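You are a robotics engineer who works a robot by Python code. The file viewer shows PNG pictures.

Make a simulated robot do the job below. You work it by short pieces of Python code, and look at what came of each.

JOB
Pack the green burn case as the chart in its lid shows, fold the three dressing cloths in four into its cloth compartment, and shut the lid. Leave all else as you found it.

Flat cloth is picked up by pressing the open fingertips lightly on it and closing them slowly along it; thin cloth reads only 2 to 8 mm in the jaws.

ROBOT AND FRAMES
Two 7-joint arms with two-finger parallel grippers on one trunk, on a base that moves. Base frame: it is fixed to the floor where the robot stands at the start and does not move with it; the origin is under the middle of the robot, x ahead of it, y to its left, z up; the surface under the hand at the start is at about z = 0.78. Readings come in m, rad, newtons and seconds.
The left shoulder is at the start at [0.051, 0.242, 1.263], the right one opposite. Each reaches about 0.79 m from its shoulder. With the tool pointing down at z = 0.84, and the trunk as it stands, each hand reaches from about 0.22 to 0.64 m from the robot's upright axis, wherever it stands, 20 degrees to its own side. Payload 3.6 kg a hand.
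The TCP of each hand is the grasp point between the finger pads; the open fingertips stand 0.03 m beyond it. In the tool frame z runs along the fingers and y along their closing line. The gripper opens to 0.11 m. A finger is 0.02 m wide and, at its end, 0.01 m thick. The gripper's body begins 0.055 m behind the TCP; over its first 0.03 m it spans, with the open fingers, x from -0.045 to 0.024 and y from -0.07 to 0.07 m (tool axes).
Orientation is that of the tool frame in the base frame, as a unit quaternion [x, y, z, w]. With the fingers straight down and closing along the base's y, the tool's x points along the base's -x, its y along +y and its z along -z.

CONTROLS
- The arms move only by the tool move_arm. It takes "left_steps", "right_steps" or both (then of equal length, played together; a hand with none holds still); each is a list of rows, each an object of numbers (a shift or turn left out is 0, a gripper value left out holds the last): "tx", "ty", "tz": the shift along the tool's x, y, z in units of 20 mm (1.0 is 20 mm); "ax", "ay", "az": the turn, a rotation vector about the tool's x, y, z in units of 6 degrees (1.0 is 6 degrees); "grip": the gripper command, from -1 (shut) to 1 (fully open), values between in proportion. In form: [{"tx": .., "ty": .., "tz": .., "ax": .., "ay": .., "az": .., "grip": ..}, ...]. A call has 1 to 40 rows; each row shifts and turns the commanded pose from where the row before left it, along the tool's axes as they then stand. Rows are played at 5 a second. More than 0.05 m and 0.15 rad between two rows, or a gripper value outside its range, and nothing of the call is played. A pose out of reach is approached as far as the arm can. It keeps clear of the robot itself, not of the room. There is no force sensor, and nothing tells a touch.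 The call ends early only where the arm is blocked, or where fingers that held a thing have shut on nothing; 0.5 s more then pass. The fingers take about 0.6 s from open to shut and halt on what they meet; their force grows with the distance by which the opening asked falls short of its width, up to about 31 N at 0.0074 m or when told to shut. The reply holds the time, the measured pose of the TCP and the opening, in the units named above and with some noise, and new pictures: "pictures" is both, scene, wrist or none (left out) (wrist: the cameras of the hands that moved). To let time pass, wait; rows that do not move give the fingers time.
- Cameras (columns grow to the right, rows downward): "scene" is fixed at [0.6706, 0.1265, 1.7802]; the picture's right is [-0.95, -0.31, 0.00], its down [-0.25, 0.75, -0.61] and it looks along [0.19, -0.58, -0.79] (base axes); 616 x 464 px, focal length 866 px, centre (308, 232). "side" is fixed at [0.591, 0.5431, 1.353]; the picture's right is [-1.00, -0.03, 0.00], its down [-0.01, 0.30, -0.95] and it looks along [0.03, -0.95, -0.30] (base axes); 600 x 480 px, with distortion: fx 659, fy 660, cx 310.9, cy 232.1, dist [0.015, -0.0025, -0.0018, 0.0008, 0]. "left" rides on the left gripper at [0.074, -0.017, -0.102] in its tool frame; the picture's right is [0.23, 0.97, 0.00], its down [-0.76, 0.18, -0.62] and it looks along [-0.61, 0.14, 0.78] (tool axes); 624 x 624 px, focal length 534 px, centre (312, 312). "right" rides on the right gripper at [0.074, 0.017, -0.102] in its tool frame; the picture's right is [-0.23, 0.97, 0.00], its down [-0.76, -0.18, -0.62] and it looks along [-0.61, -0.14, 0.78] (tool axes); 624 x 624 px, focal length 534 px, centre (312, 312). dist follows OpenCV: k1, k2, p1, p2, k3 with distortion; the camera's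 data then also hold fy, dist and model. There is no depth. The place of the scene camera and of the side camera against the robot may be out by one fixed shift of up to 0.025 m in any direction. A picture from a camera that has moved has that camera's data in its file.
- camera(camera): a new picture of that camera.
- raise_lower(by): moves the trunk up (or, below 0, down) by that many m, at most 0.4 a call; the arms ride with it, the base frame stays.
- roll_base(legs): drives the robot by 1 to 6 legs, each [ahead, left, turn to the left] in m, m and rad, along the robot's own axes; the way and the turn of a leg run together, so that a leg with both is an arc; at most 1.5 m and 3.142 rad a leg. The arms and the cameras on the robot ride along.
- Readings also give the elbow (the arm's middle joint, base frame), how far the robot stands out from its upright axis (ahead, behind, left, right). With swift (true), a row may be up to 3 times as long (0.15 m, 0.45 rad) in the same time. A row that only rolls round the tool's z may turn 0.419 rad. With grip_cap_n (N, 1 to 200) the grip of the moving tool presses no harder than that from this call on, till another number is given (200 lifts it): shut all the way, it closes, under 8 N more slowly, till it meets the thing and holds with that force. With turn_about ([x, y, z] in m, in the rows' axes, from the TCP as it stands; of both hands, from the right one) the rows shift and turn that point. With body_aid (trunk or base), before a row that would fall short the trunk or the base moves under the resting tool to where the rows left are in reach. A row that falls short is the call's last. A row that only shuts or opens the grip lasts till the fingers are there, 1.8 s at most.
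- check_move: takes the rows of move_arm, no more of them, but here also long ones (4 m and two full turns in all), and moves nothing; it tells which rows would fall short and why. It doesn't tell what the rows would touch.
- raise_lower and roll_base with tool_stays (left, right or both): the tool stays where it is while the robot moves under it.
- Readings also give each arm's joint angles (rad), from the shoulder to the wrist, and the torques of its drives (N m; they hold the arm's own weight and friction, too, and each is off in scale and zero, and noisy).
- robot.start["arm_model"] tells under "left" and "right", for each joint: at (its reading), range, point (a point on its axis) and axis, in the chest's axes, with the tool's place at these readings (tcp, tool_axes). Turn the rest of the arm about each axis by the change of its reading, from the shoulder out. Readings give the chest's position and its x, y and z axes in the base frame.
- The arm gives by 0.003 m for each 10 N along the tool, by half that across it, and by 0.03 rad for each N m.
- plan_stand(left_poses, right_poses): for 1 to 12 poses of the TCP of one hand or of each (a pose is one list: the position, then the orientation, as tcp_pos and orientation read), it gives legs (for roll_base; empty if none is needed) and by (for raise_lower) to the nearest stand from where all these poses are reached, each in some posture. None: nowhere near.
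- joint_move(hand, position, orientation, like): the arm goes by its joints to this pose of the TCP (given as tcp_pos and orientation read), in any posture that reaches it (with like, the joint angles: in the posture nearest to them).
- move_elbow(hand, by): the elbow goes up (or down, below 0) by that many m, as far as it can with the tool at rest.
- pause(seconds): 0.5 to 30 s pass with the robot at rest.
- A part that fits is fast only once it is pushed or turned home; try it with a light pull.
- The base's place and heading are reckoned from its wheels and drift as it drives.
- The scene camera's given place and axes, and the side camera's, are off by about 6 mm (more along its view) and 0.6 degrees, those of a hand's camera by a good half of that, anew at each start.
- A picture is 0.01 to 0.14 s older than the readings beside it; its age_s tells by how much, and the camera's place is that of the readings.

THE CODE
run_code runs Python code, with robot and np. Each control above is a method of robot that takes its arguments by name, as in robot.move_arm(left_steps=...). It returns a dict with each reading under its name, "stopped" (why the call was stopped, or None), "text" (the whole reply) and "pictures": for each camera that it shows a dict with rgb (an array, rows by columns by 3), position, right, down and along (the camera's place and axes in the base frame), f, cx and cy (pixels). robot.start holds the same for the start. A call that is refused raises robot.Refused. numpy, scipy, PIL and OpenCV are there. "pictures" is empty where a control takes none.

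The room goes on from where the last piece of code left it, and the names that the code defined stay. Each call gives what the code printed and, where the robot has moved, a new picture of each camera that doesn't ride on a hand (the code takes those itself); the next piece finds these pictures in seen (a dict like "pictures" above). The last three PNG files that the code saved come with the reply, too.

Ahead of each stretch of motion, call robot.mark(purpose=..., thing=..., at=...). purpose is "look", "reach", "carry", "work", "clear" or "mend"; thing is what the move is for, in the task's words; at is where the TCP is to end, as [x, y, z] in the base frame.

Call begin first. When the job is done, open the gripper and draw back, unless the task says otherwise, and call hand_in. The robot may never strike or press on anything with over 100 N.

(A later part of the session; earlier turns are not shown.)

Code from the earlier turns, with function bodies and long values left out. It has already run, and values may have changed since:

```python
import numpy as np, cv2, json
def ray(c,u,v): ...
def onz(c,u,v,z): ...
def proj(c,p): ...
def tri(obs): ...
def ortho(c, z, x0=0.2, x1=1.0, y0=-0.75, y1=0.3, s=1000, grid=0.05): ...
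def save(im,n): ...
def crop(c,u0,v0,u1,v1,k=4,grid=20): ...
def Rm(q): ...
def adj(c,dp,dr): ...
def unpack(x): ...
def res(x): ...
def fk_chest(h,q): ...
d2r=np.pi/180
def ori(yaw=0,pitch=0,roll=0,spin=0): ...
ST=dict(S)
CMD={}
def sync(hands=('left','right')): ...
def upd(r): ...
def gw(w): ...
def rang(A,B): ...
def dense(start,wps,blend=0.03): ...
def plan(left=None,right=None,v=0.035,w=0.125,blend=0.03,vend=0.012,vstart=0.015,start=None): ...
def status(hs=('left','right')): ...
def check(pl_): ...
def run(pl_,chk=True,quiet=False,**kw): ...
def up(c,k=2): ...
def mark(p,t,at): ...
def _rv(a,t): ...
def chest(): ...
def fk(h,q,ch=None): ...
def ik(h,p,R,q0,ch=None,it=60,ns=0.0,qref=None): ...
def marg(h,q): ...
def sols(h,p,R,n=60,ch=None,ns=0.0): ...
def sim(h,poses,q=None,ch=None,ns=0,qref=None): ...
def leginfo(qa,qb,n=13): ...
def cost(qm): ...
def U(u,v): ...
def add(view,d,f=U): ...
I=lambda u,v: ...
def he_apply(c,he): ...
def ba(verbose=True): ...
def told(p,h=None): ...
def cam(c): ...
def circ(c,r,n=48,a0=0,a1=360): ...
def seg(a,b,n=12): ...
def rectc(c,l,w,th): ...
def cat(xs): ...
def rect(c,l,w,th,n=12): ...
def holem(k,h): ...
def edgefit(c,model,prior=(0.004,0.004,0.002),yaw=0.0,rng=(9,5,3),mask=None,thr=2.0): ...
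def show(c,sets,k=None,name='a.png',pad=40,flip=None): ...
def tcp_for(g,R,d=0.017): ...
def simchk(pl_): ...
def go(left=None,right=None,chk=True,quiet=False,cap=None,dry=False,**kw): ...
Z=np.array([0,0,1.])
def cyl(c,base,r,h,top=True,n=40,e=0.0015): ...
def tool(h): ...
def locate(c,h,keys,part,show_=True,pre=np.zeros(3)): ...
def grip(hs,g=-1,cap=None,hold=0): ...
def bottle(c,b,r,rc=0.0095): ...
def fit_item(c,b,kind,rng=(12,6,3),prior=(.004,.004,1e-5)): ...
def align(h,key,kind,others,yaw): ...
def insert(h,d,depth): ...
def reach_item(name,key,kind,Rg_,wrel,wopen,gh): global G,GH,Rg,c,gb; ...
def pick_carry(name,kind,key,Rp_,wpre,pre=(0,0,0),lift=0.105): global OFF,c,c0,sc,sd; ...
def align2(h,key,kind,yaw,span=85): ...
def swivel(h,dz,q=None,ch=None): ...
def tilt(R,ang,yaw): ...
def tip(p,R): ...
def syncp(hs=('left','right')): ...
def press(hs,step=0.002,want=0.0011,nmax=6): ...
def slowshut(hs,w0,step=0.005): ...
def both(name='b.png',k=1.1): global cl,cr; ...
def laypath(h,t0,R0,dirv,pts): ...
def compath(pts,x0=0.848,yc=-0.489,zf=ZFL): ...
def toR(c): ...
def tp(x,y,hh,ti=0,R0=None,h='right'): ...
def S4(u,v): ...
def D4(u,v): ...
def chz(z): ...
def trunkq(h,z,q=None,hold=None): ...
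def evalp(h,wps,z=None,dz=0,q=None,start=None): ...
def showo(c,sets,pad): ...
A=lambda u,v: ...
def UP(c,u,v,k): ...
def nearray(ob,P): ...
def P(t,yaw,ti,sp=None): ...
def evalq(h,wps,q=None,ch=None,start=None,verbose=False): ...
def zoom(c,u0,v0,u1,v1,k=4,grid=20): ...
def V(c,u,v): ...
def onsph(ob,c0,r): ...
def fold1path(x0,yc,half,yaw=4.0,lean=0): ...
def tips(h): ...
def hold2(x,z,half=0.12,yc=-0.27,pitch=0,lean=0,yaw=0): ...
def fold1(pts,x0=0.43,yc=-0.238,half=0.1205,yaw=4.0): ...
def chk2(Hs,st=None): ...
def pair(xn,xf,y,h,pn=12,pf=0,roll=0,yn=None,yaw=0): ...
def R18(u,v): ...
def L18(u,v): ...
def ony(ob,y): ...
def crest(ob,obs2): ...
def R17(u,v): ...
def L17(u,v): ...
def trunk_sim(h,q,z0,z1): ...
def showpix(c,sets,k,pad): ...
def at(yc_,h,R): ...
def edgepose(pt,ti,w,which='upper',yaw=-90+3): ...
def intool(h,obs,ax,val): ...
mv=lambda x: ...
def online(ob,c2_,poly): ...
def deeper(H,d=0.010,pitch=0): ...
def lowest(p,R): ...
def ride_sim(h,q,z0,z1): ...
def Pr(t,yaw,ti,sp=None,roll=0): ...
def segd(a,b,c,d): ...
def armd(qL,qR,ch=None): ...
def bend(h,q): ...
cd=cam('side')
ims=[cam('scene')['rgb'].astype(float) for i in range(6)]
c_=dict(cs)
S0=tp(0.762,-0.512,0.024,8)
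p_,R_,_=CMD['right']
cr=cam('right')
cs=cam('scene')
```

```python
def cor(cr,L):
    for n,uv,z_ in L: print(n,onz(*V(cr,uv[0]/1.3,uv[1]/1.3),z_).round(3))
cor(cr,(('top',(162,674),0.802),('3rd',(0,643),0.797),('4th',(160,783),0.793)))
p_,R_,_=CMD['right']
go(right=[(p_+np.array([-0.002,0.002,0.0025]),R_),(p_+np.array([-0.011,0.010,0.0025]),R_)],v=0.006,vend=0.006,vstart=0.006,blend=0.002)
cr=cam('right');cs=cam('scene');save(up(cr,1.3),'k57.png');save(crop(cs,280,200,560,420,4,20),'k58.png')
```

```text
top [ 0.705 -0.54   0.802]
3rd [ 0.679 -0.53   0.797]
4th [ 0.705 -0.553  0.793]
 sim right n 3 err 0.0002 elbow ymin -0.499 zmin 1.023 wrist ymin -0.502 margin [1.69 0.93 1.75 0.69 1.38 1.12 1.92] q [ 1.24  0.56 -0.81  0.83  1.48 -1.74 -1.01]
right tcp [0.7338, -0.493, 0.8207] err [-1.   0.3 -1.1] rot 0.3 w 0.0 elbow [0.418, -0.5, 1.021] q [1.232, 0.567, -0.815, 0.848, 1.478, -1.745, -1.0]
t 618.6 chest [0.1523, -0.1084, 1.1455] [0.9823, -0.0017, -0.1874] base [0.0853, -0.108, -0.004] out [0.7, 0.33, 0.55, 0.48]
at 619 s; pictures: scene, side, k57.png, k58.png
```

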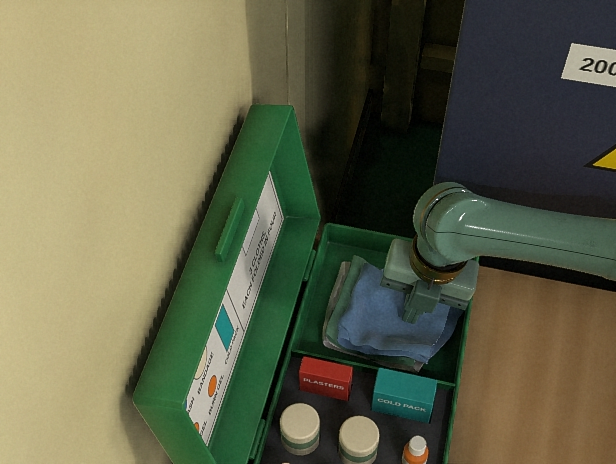

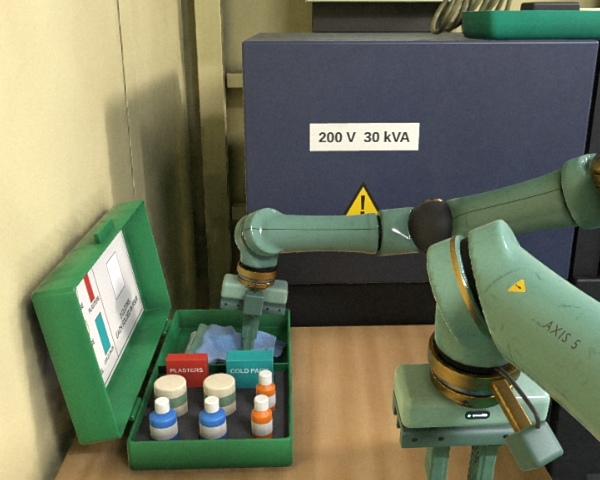

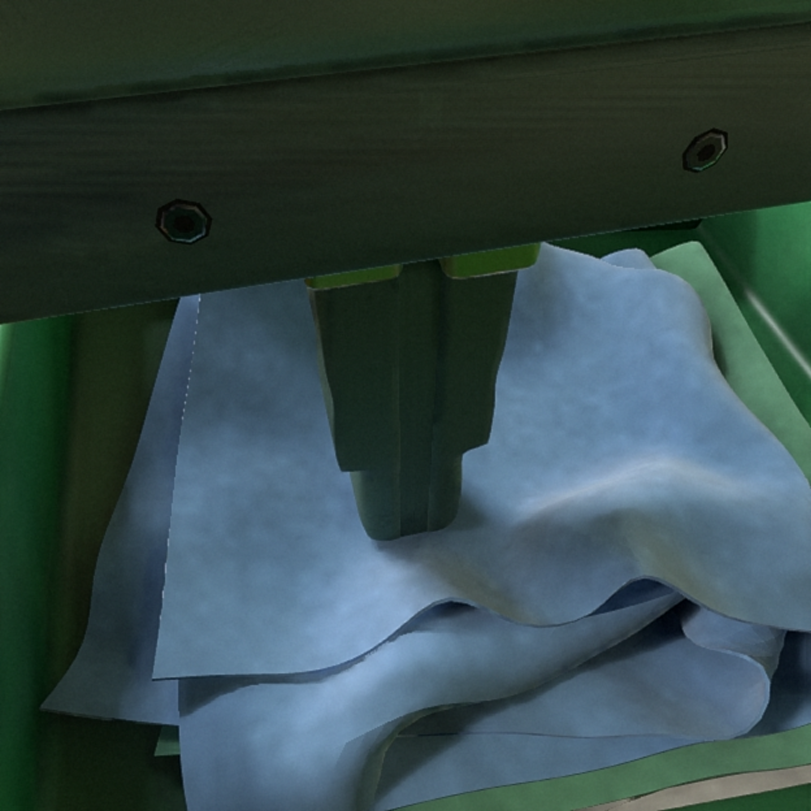

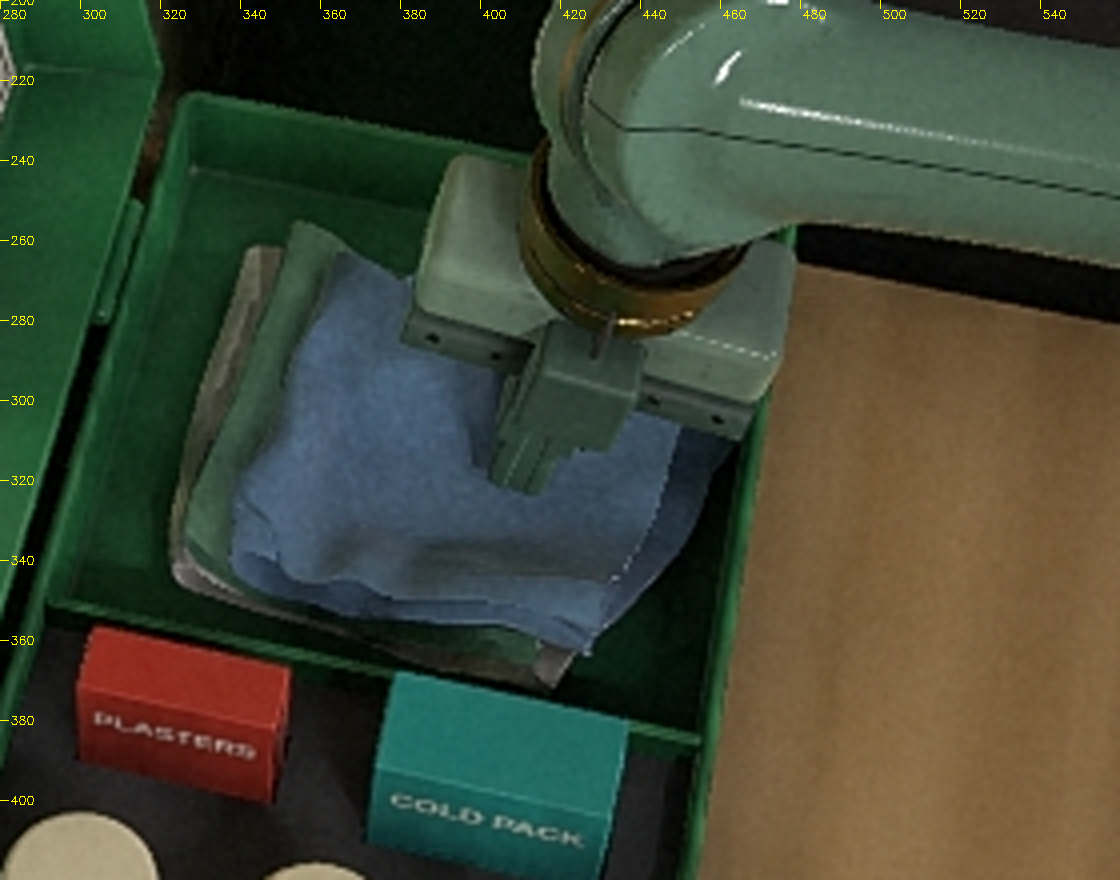

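```python
cor(cr,(('top',(153,678),0.802),('3rd',(41,708),0.797)))
t_=tips('right')
W_=[tp(t_[0],t_[1],0.06,8)+(-1,),P([0.755,-0.47,0.96],4,32,60)+(gw(0.05),)]
W2_=[P([0.86,-0.378,1.10],4,62)+(gw(0.10),)]
evalq('right',W_);evalq('right',W_+W2_);evalq('right',W_+W2_+[P([0.94,-0.372,1.057],4,62)])
mark('reach','lid of the burn case',W2_[0][0])
go(right=W_,v=[0.015,0.03])
ims=[cam('scene') for i in range(6)];cs=ims[-1]
c_=dict(cs);c_['rgb']=np.clip(np.mean([x['rgb'].astype(float) for x in ims],0)*1.5,0,255).astype(np.uint8)
save(ortho(c_,0.803,0.64,0.90,-0.60,-0.36,4500,0.02),'k59.png')
cr=cam('right');save(up(cr,1.4),'k60.png')
```

```text
top [ 0.692 -0.53   0.802]
3rd [ 0.675 -0.531  0.797]
right err 0.0 elbow min [ 0.381 -0.561  1.026] end [ 0.381 -0.561  1.044] wrist ymin -0.495 marg [1.69 0.98 1.76 0.83 1.28 0.98 2.02] q [ 1.23  0.8  -0.69  1.47  1.48 -1.74 -0.13]
right err 0.0 elbow min [ 0.384 -0.558  1.027] end [ 0.439 -0.483  1.049] wrist ymin -0.496 marg [1.63 0.89 1.76 0.84 1.28 0.98 2.03] q [ 1.34  0.49 -0.57  1.38  0.94 -1.39  0.75]
right err 0.0001 elbow min [ 0.384 -0.558  1.027] end [ 0.47  -0.424  1.084] wrist ymin -0.496 marg [1.48 0.69 1.76 0.75 1.28 0.98 2.03] q [ 1.49  0.29 -0.63  0.79  0.83 -0.98  0.44]
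 sim right n 10 err 0.0 elbow ymin -0.561 zmin 1.026 wrist ymin -0.495 margin [1.69 0.98 1.76 0.83 1.28 0.98 2.02] q [ 1.23  0.8  -0.69  1.47  1.48 -1.74 -0.13]
right tcp [0.7391, -0.4707, 0.9838] err [-0.   0.4 -1.6] rot 0.3 w 0.0502 elbow [0.3809, -0.5611, 1.0431] q [1.218, 0.798, -0.681, 1.473, 1.473, -1.744, -0.122]
t 621.0 chest [0.1523, -0.1084, 1.1455] [0.9823, -0.0017, -0.1874] base [0.0853, -0.108, -0.004] out [0.7, 0.33, 0.55, 0.53]
at 621 s; pictures: scene, side, k59.png, k60.png
```

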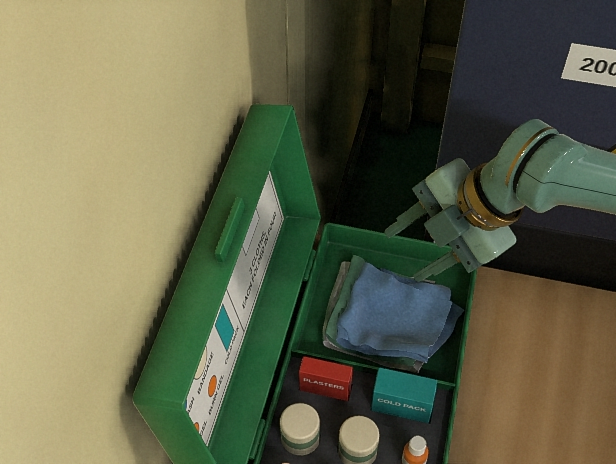

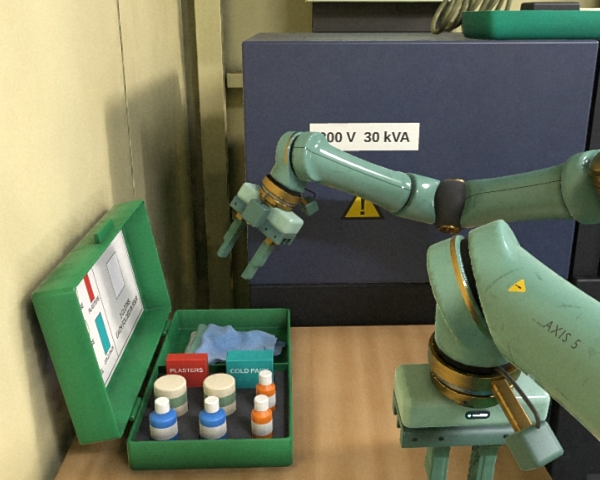

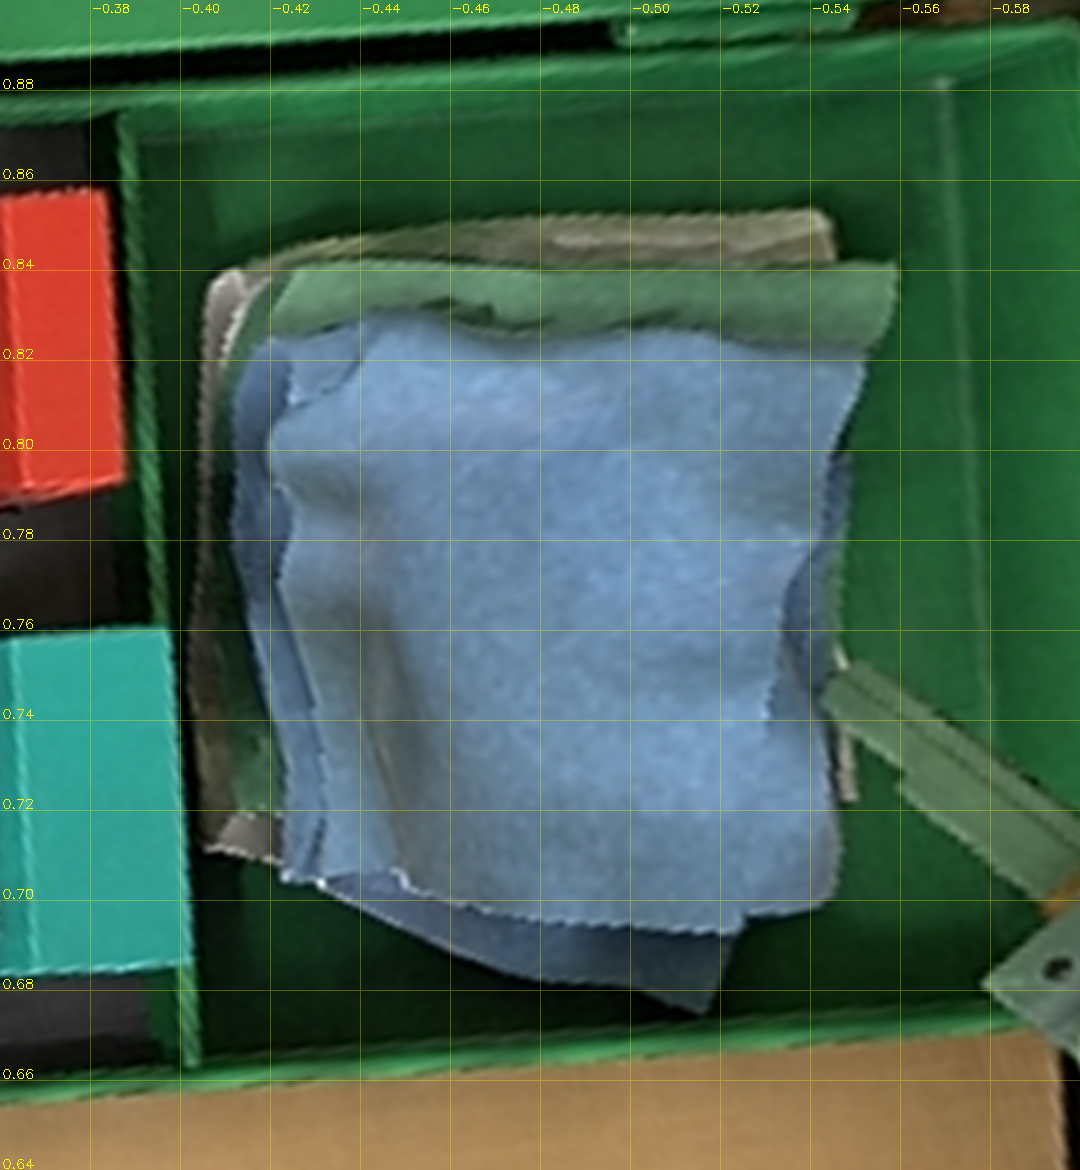

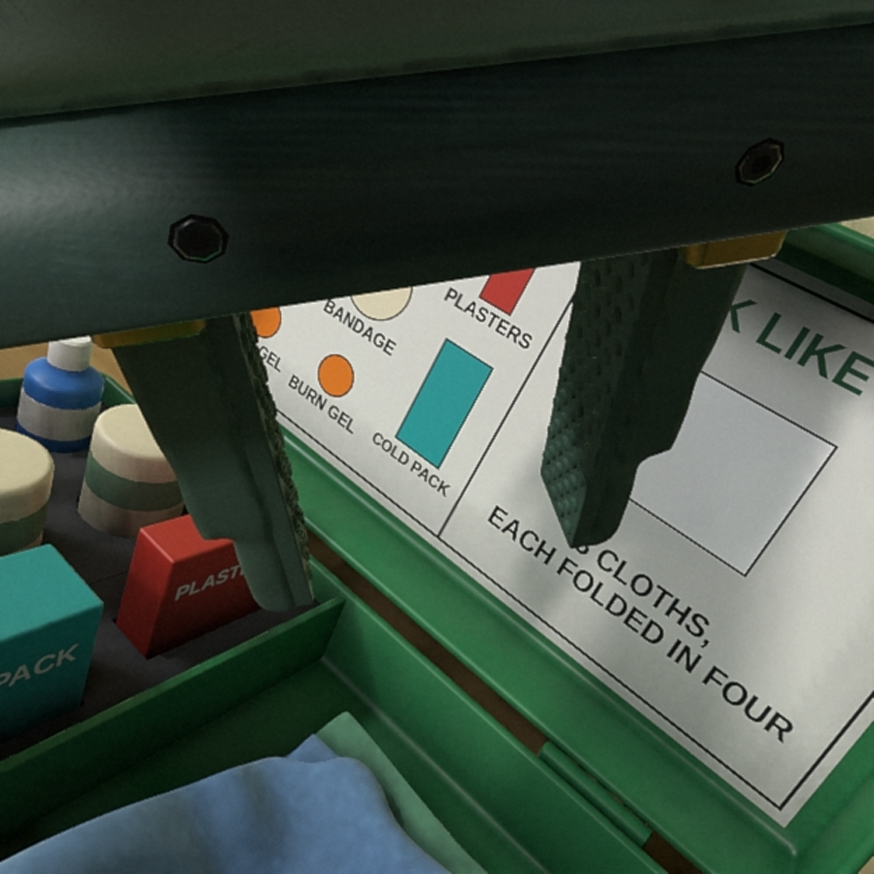

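```python
cd=cam('side')
save(np.hstack([crop(c_,285,235,335,295,10,10),cv2.resize(crop(c_,235,400,285,464,10,10),(500,600))]),'k61.png')
z_=zoom(cr,370,510,490,620,7,10);save(np.clip(z_*2.0,0,255).astype(np.uint8),'k62.png')
save(np.hstack([crop(c_,200,185,260,270,8,10),crop(cd,75,195,135,280,8,10)]),'k63.png')
```

```text
at 621 s; pictures: k61.png, k62.png, k63.png
```

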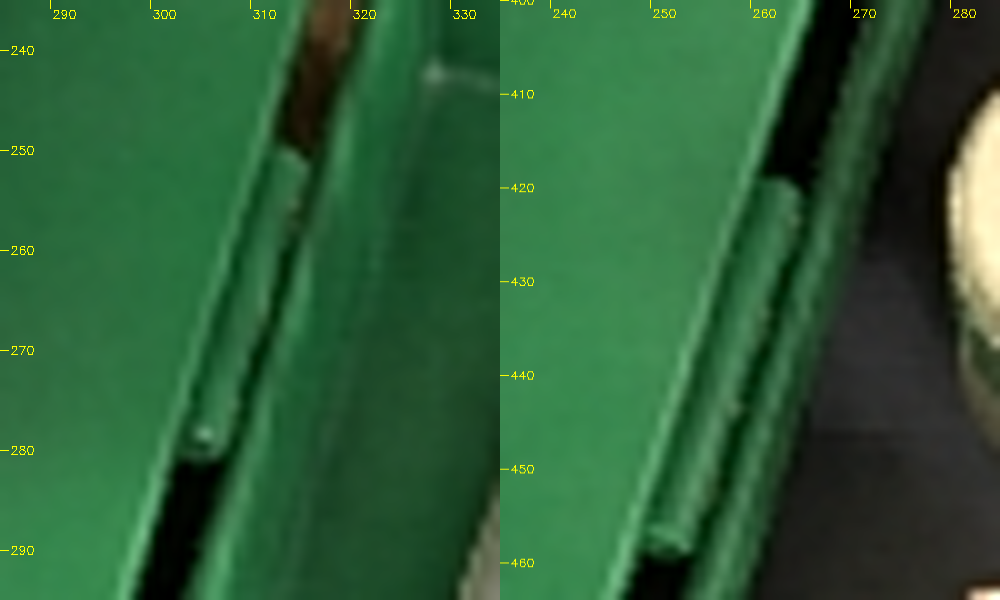

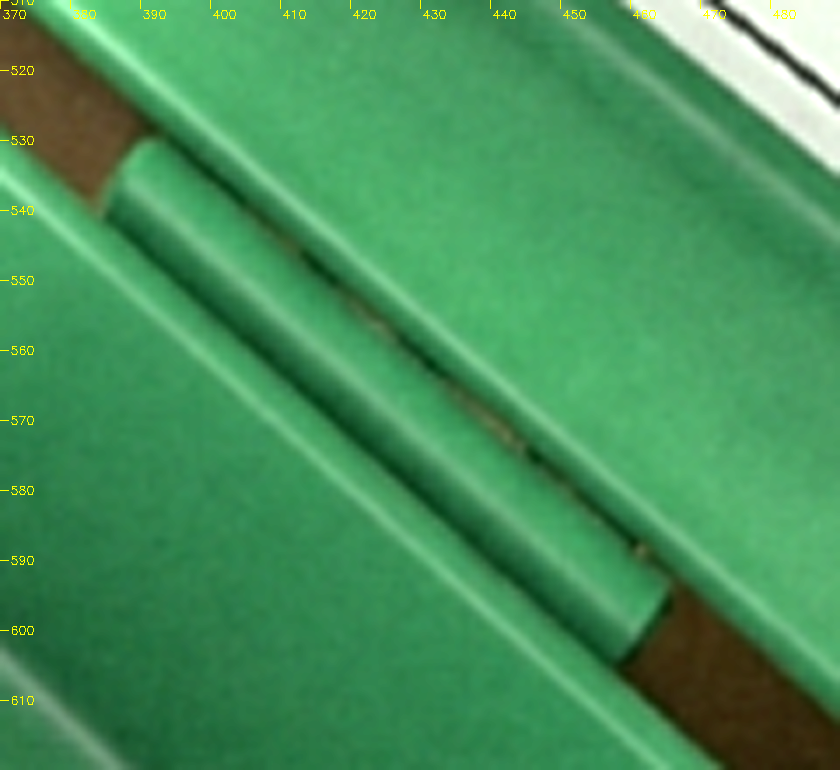

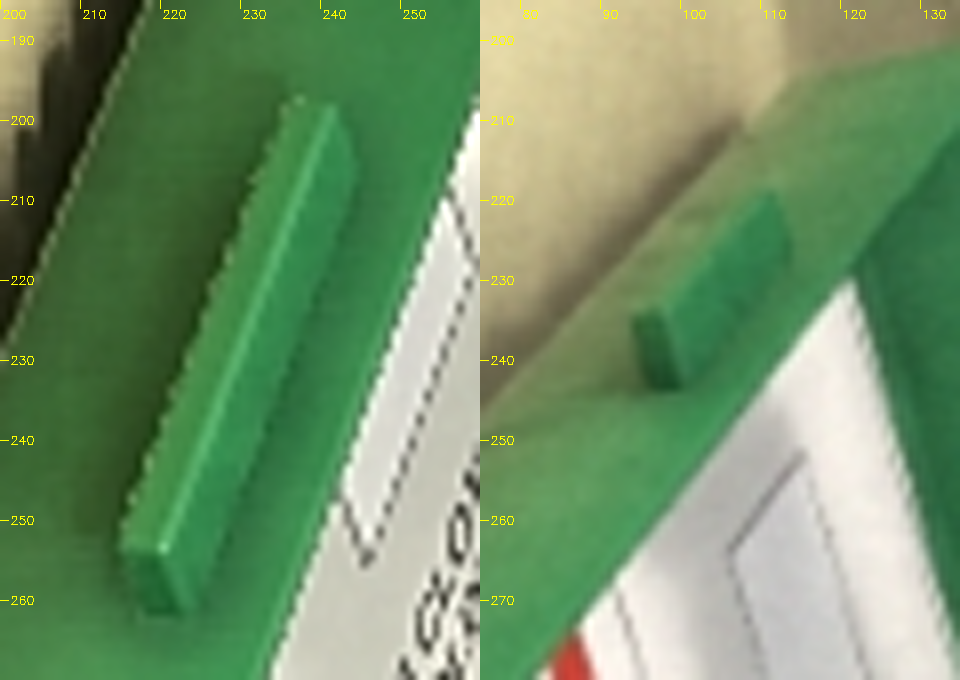

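```python
print('hinge',tri([(cs,305,279.5),V(cr,389,535)]),tri([(cs,314,251.5),V(cr,462,599.5)]))
for z_ in(0.824,0.827):print(onz(cs,251.5,457.5,z_).round(4),onz(cs,263,421,z_).round(4))
for n,a,b in(('top front near',(220.5,253.7),(98,233.5)),('top back near',(215,253.5),(94,234)),('foot front near',(223.5,262),(100,244)),('top front far',(241.5,197.8),(112,218.5)),('foot front far',(245,207),(114.5,228))):
    print(n,tri([(cs,*a),(cd,*b)]))
```

```text
hinge (array([ 0.8892, -0.486 ,  0.8213]), [0.0002, 0.0002]) (array([ 0.892 , -0.5344,  0.8216]), [0.0001, 0.0001])
[ 0.87   -0.2255  0.824 ] [ 0.8729 -0.2731  0.824 ]
[ 0.8694 -0.2244  0.827 ] [ 0.8723 -0.2718  0.827 ]
top front near (array([ 0.9313, -0.3332,  1.061 ]), [0.0008, 0.0008])
top back near (array([ 0.9369, -0.332 ,  1.0606]), [0.0007, 0.0007])
foot front near (array([ 0.9303, -0.3349,  1.0445]), [0.0011, 0.0011])
top front far (array([ 0.9369, -0.4114,  1.0604]), [0.0002, 0.0002])
foot front far (array([ 0.9343, -0.4121,  1.0448]), [0.0004, 0.0004])
at 621 s; pictures: none, as the robot has not moved
```

```python
HY=4.0;ex=np.array([np.cos(HY*d2r),np.sin(HY*d2r),0]);ey=np.array([-ex[1],ex[0],0])
TAB=np.array([0.937,-0.372,1.061]);h0=np.array([0.8892,-0.486,0.8225])
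HC=h0+ey*((TAB-h0)@ey);rel=TAB-HC;r0=np.linalg.norm(rel);a0=np.degrees(np.arctan2(rel[2],rel@ex));print(HC,r0,a0)
def arc(a,ti,r=None,off=0.007):
    r=r0-0.0025 if r is None else r
    pv=HC+r*(np.cos(a*d2r)*ex+np.sin(a*d2r)*Z);R=tilt(ori(HY),ti,HY)
    return (tip(pv+off*R[:,2],R),R)
pre=P([0.875,-0.376,1.088],HY,62)+(gw(0.105),)
for t1 in(62,50,40):
    W_=[pre,arc(a0,62)]+[arc(a,62+(t1-62)*(a-a0)/(175.4-a0)) for a in np.linspace(a0,175.4,12)[1:]]
    evalq('right',W_);print(lowest(*W_[-1]))
```

```text
[ 0.8815 -0.3759  0.8225] 0.24490323027302147 76.86921300853905
right err 0.0001 elbow min [ 0.214 -0.576  0.921] end [ 0.214 -0.568  0.921] wrist ymin -0.475 marg [1.42 0.72 1.9  0.34 1.41 1.15 1.91] q [ 0.26  0.81 -0.43  2.1   0.32 -1.    1.09]
(np.float64(0.857), np.float64(0.8))
right err 0.0001 elbow min [ 0.246 -0.576  0.934] end [ 0.246 -0.572  0.934] wrist ymin -0.475 marg [1.52 0.73 1.9  0.37 1.41 1.15 1.9 ] q [ 0.42  0.83 -0.47  2.09  0.69 -1.29  1.07]
(np.float64(0.874), np.float64(0.831))
right err 0.0001 elbow min [ 0.275 -0.57   0.941] end [ 0.275 -0.567  0.941] wrist ymin -0.475 marg [1.53 0.73 1.9  0.42 1.41 1.12 1.86] q [ 0.55  0.81 -0.5   2.04  0.96 -1.53  1.08]
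(np.float64(0.886), np.float64(0.855))
at 621 s; pictures: none, as the robot has not moved
```

```python
mark('reach','lid of the burn case: its tab',arc(a0,62)[0])
go(right=[pre],v=0.03)
cr=cam('right');save(up(cr,1.8),'k64.png')
```

```text
sim right n 10 err 0.0 elbow ymin -0.556 zmin 1.043 wrist ymin -0.475 margin [1.63 0.85 1.9  1.06 1.41 1.15 2.3 ] q [ 1.34  0.45 -0.56  1.29  0.9  -1.33  0.7 ]
right tcp [0.8485, -0.377, 1.0996] err [-0.1  0.8 -2.5] rot 0.2 w 0.1053 elbow [0.4429, -0.472, 1.0459] q [1.335, 0.449, -0.564, 1.3, 0.89, -1.328, 0.705]
t 623.6 chest [0.1524, -0.1083, 1.1455] [0.9823, -0.0018, -0.1875] base [0.0853, -0.108, -0.004] out [0.8, 0.33, 0.55, 0.44]
at 624 s; pictures: scene, side, k64.png
```

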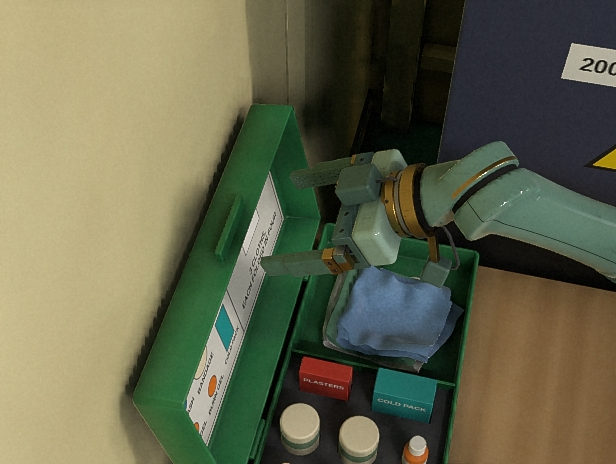

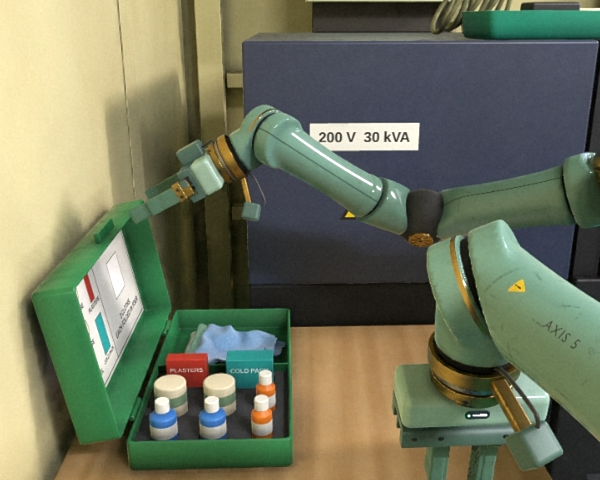

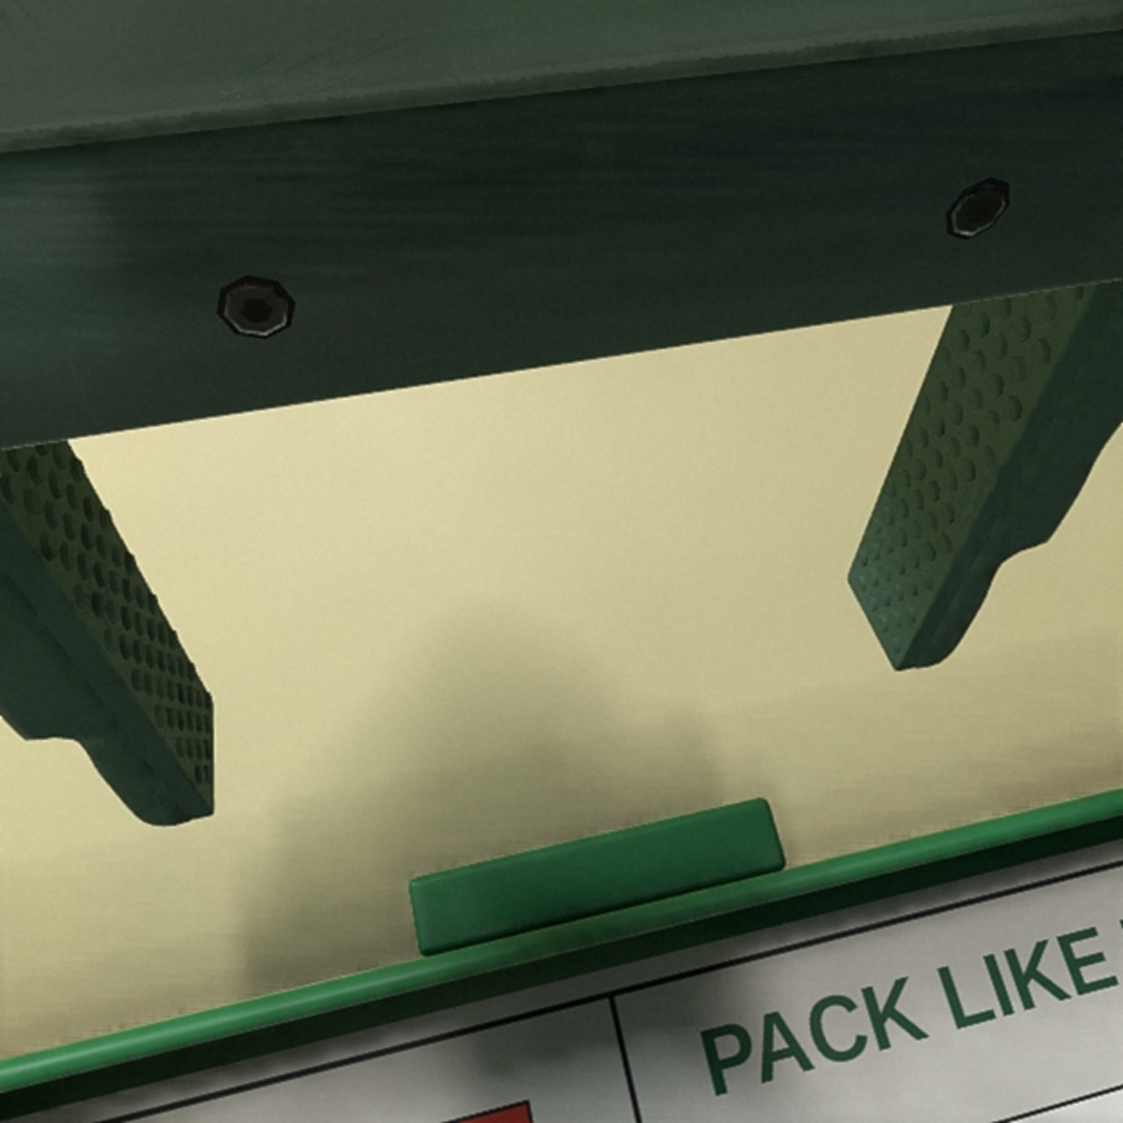

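```python
A=[tri([V(cr,409/1.8,879/1.8),(cs,220.5,253.7)]),tri([V(cr,768/1.8,797/1.8),(cs,241.5,197.8)]),tri([V(cr,422/1.8,956/1.8),(cs,223.5,262)]),tri([V(cr,787/1.8,869/1.8),(cs,245,207)])]
for a in A: print(a)
# depth from the tab's length alone
o,d1=ray(*V(cr,409/1.8,879/1.8));_,d2=ray(*V(cr,768/1.8,797/1.8))
for X in(0.925,0.93,0.934,0.94):
    c0=np.array([X,-0.372,1.06]);p1=o+d1*((c0-o)@ex)/(d1@ex);p2=o+d2*((c0-o)@ex)/(d2@ex);print(X,np.linalg.norm(p1-p2).round(4),((p1+p2)/2).round(4))
```

```text
(array([ 0.9332, -0.3388,  1.0542]), [0.0008, 0.0008])
(array([ 0.939 , -0.4178,  1.0541]), [0.0012, 0.0012])
(array([ 0.9313, -0.3392,  1.0392]), [0.0005, 0.0005])
(array([ 0.936 , -0.4176,  1.039 ]), [0.001, 0.001])
0.925 0.0756 [ 0.9255 -0.3785  1.0559]
0.93 0.0774 [ 0.9305 -0.3788  1.0553]
0.934 0.0789 [ 0.9345 -0.379   1.0549]
0.94 0.0812 [ 0.9405 -0.3793  1.0542]
at 624 s; pictures: none, as the robot has not moved
```

```python
def arc2(a,r=None):
    s=(a-a0)/(175.4-a0);p,R=arc(a,62-15*s,r);return (p+np.array([0.002*(1-s),-0.0062,-0.0045+0.002*s]),R)
G=arc2(a0)
go(right=[(G[0]-0.025*G[1][:,2]+0.002*Z,G[1]),G],v=0.016,vend=0.006)
cr=cam('right');save(up(cr,1.5),'k65.png');print(tips('right'))
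```

```text
sim right n 6 err 0.0 elbow ymin -0.466 zmin 1.051 wrist ymin -0.392 margin [1.47 0.68 1.95 0.69 1.98 1.59 2.34] q [ 1.5   0.28 -0.62  0.73  0.83 -0.94  0.39]
right tcp [0.9183, -0.3792, 1.0629] err [ 0.1  0.5 -2. ] rot 0.1 w 0.1053 elbow [0.471, -0.4208, 1.0849] q [1.491, 0.279, -0.613, 0.735, 0.827, -0.948, 0.387]
t 625.2 chest [0.1524, -0.1084, 1.1455] [0.9823, -0.0018, -0.1875] base [0.0853, -0.108, -0.004] out [0.87, 0.33, 0.55, 0.38]
[ 0.9447 -0.3773  1.0488]
at 625 s; pictures: scene, side, k65.png
```

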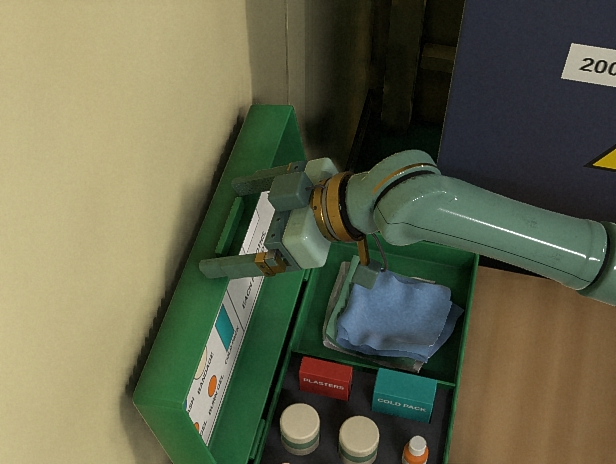

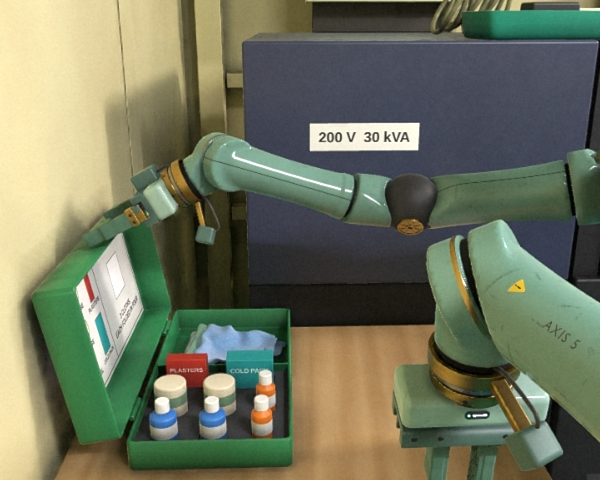

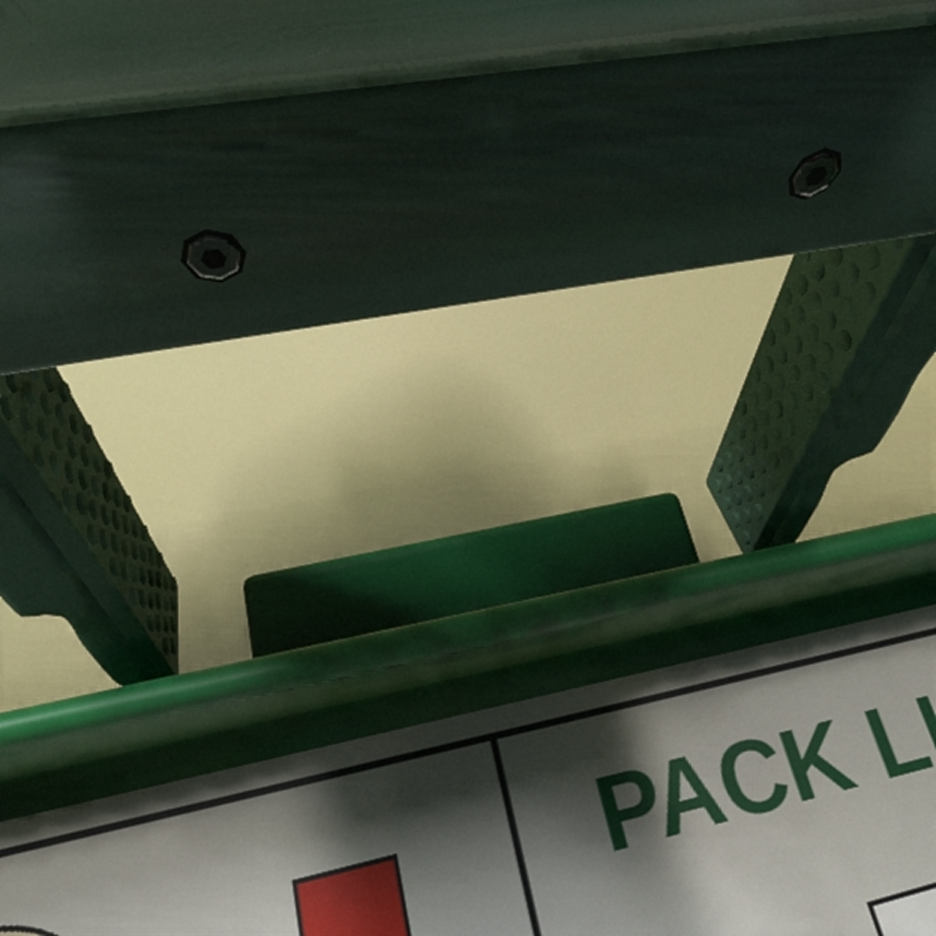

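```python
for z_ in(0.015,0.02,0.025):print(intool('right',V(cr,243/1.5,578/1.5),2,z_)[0],intool('right',V(cr,679/1.5,492/1.5),2,z_)[0])
mark('work','lid of the burn case: shut it',arc2(175.4)[0])
grip('right',-1,cap=12)
cr=cam('right');save(up(cr,1.5),'k66.png');status(['right'])
```

```text
[0.0022 0.0382 0.015 ] [ 0.0022 -0.0389  0.015 ]
[-0.0011  0.0391  0.02  ] [-0.0011 -0.0413  0.02  ]
[-0.0043  0.04    0.025 ] [-0.0044 -0.0438  0.025 ]
grip [0.0798] t 627.1 None
right tcp [0.9184, -0.3796, 1.0627] err [ 0.2  0.1 -2.2] rot 0.3 w 0.0798 elbow [0.4712, -0.4201, 1.0849] q [1.494, 0.278, -0.613, 0.728, 0.829, -0.948, 0.384]
t 627.1 chest [0.1522, -0.1083, 1.1455] [0.9823, -0.0019, -0.1874] base [0.0853, -0.108, -0.004] out [0.87, 0.33, 0.55, 0.38]
at 627 s; pictures: scene, side, k66.png
```

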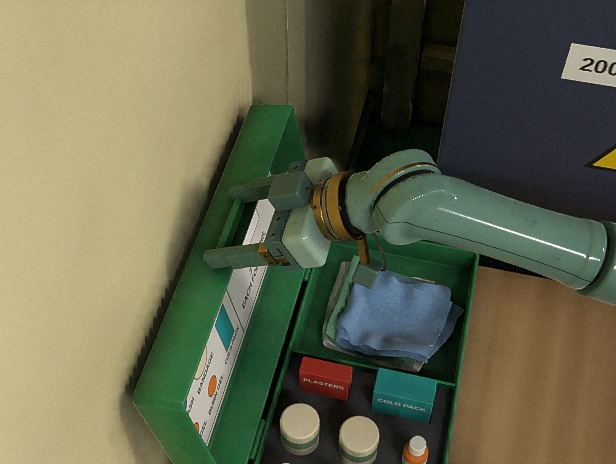

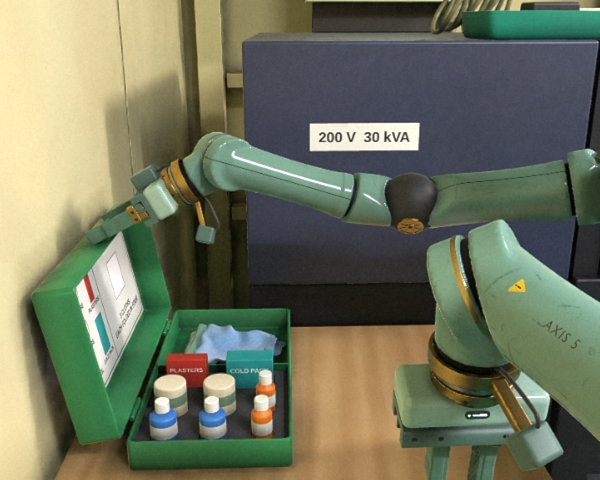

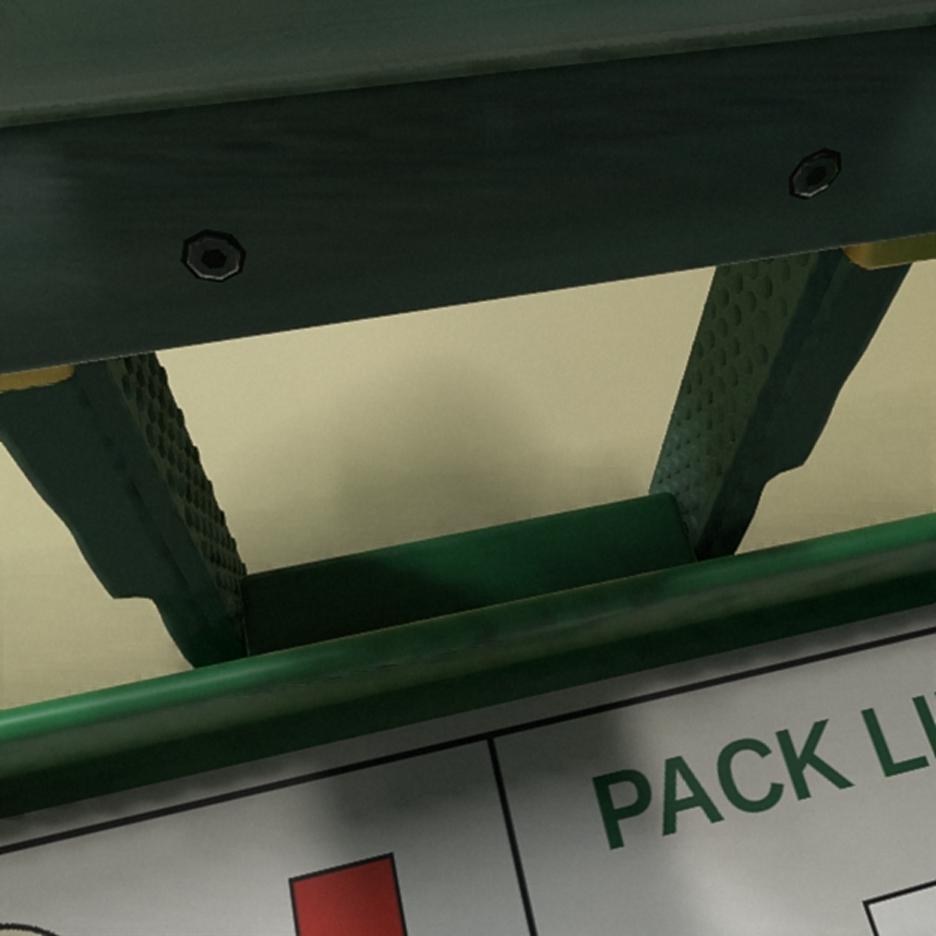

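```python
W_=[arc2(a) for a in np.linspace(a0,140,14)[1:]]
go(right=W_,v=0.02,blend=0.008,vstart=0.008)
cr=cam('right');save(up(cr,1.5),'k67.png')
```

```text
sim right n 14 err 0.0 elbow ymin -0.563 zmin 0.972 wrist ymin -0.407 margin [1.51 0.72 1.96 0.47 1.8  1.24 1.93] q [ 0.81  0.79 -0.45  2.04  1.04 -1.61  1.08]
right tcp [0.6811, -0.3953, 0.9857] err [ 2.3  1.  -3.4] rot 0.3 w 0.0798 elbow [0.3249, -0.5669, 0.9761] q [0.822, 0.81, -0.485, 2.039, 1.03, -1.583, 1.091]
t 630.3 chest [0.1533, -0.1082, 1.1455] [0.9821, -0.0015, -0.1882] base [0.0854, -0.108, -0.004] out [0.63, 0.33, 0.55, 0.54]
at 630 s; pictures: scene, side, k67.png
```

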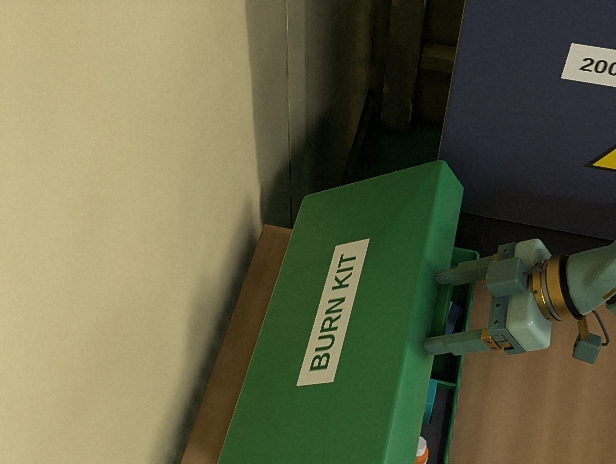

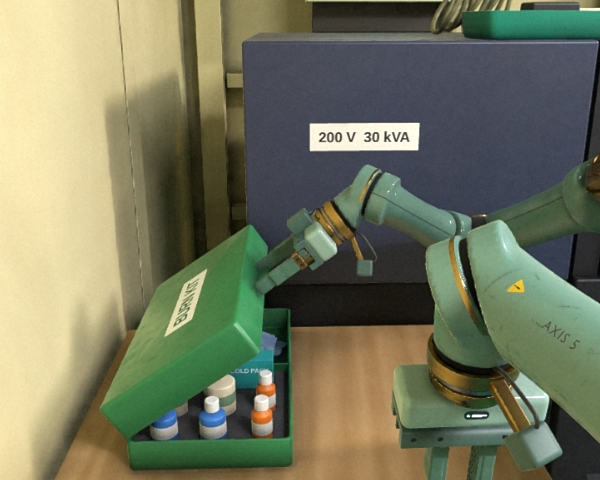

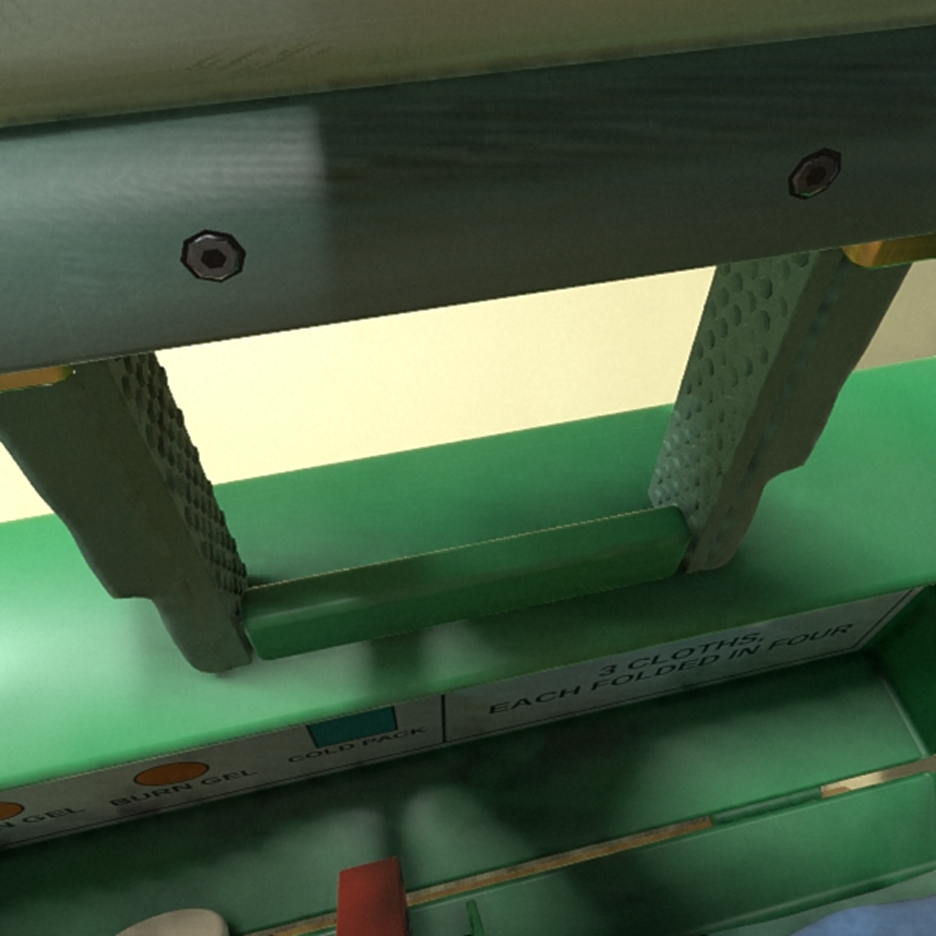

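```python
W_=[arc2(a,r0-0.0045) for a in np.linspace(140,174.6,9)[1:]]
go(right=W_,v=0.018,blend=0.008,vstart=0.008,vend=0.005)
cr=cam('right');cd=cam('side');save(up(cr,1.5),'k68.png');save(crop(cd,110,360,320,480,6,10),'k69.png');print(ST['right_joint torques'])
```

```text
sim right n 9 err 0.0002 elbow ymin -0.582 zmin 0.946 wrist ymin -0.41 margin [1.63 1.23 2.06 0.39 1.83 1.29 1.89] q [ 0.48  0.87 -0.5   2.07  0.78 -1.32  1.08]
Traceback (most recent call last):
  File "code332", line 2, in <module>
    go(right=W_,v=0.018,blend=0.008,vstart=0.008,vend=0.005)
    ~~^^^^^^^^^^^^^^^^^^^^^^^^^^^^^^^^^^^^^^^^^^^^^^^^^^^^^^
  File "code20", line 51, in go
    pl_=plan(left,right,**kw);simchk(pl_)
                              ~~~~~~^^^^^
  File "code20", line 48, in simchk
    if h=='right' and (E[:,1].min()<-0.578 or W[:,1].min()<-0.585): raise RuntimeError('machine')
                                                                    ^^^^^^^^^^^^^^^^^^^^^^^^^^^^^
RuntimeError: machine
at 630 s; pictures: none, as the robot has not moved
```

```python
for dz in(-0.02,-0.035):
    q0=swivel('right',dz);print(fk('right',q0)[2][3].round(3));evalq('right',W_,q=q0)
def arc3(a,r,t_end):
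    s=(a-a0)/(175.4-a0);s2=(a-140)/35.4;t140=62-15*(140-a0)/(175.4-a0)
    p,R=arc(a,t140+(t_end-t140)*s2,r);return (p+np.array([0.002*(1-s),-0.0062,-0.0045+0.002*s]),R)
for te in(40,32):
    evalq('right',[arc3(a,r0-0.0045,te) for a in np.linspace(140,174.6,9)[1:]])
```

```text
[ 0.326 -0.55   0.957]
right err 0.0 elbow min [ 0.249 -0.564  0.924] end [ 0.249 -0.561  0.924] wrist ymin -0.41 marg [1.56 1.15 2.17 0.39 1.84 1.23 1.95] q [ 0.41  0.78 -0.39  2.07  0.79 -1.38  0.99]
[ 0.326 -0.536  0.943]
right err 0.0 elbow min [ 0.244 -0.548  0.908] end [ 0.244 -0.545  0.908] wrist ymin -0.41 marg [1.53 1.08 2.25 0.39 1.85 1.18 2.01] q [ 0.38  0.7  -0.31  2.07  0.79 -1.42  0.92]
right err 0.0002 elbow min [ 0.276 -0.58   0.952] end [ 0.276 -0.576  0.952] wrist ymin -0.408 marg [1.72 1.23 2.03 0.42 1.82 1.28 1.88] q [ 0.57  0.86 -0.53  2.04  0.96 -1.48  1.09]
right err 0.0002 elbow min [ 0.298 -0.577  0.959] end [ 0.298 -0.57   0.959] wrist ymin -0.408 marg [1.84 1.23 1.99 0.44 1.7  1.2  1.86] q [ 0.68  0.83 -0.57  1.97  1.16 -1.66  1.12]
at 630 s; pictures: none, as the robot has not moved
```

```python
r=upd(robot.move_elbow(hand='right',by=-0.025));print(r['stopped']);status(['right'])
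print((ST['right_tcp_pos']-CMD['right'][0]).round(4))
```

```text
None
right tcp [0.6807, -0.3954, 0.9853] err [ 1.9  0.9 -3.8] rot 0.3 w 0.0798 elbow [0.3259, -0.5519, 0.958] q [0.778, 0.737, -0.394, 2.04, 1.033, -1.649, 1.04]
t 631.1 chest [0.1536, -0.1083, 1.1448] [0.9819, -0.0018, -0.1892] base [0.0853, -0.108, -0.004] out [0.63, 0.33, 0.55, 0.52]
[ 0.0019  0.0009 -0.0038]
at 631 s; pictures: scene, side
```

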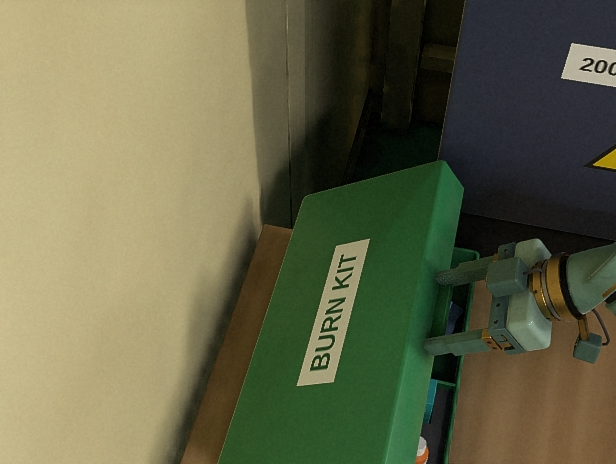

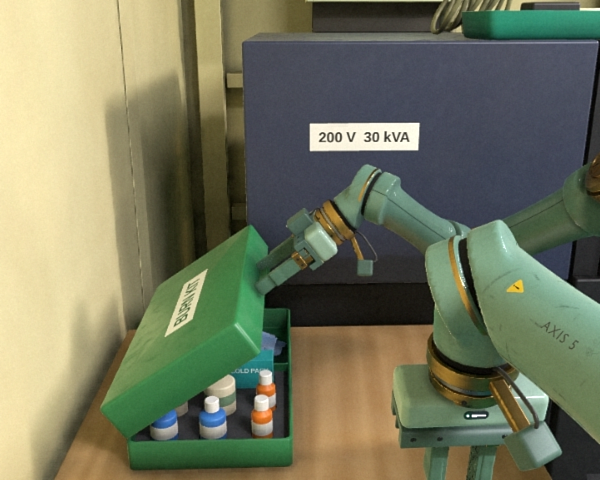

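```python
syncp(['right'])
W_=[arc2(a,r0-0.005) for a in np.linspace(140,174.6,9)[1:]]
go(right=W_,v=0.018,blend=0.008,vstart=0.008,vend=0.005)
cr=cam('right');cd=cam('side');save(up(cr,1.5),'k68.png');save(crop(cd,110,360,320,480,6,10),'k69.png');print(ST['right_joint torques'])
```

```text
sim right n 9 err 0.0001 elbow ymin -0.566 zmin 0.924 wrist ymin -0.41 margin [1.57 1.15 2.17 0.39 1.84 1.23 1.95] q [ 0.42  0.78 -0.4   2.07  0.79 -1.38  1.  ]
right tcp [0.6248, -0.3994, 0.8608] err [-1.6  0.5  2.6] rot 0.4 w 0.0798 elbow [0.247, -0.5609, 0.9228] q [0.407, 0.775, -0.382, 2.082, 0.784, -1.381, 0.993]
t 633.5 chest [0.1522, -0.108, 1.1455] [0.9823, -0.0016, -0.1872] base [0.0854, -0.108, -0.004] out [0.57, 0.33, 0.55, 0.53]
[10.25, 6.99, 7.29, 2.89, -0.32, -0.18, -0.18]
at 633 s; pictures: scene, side, k68.png, k69.png
```

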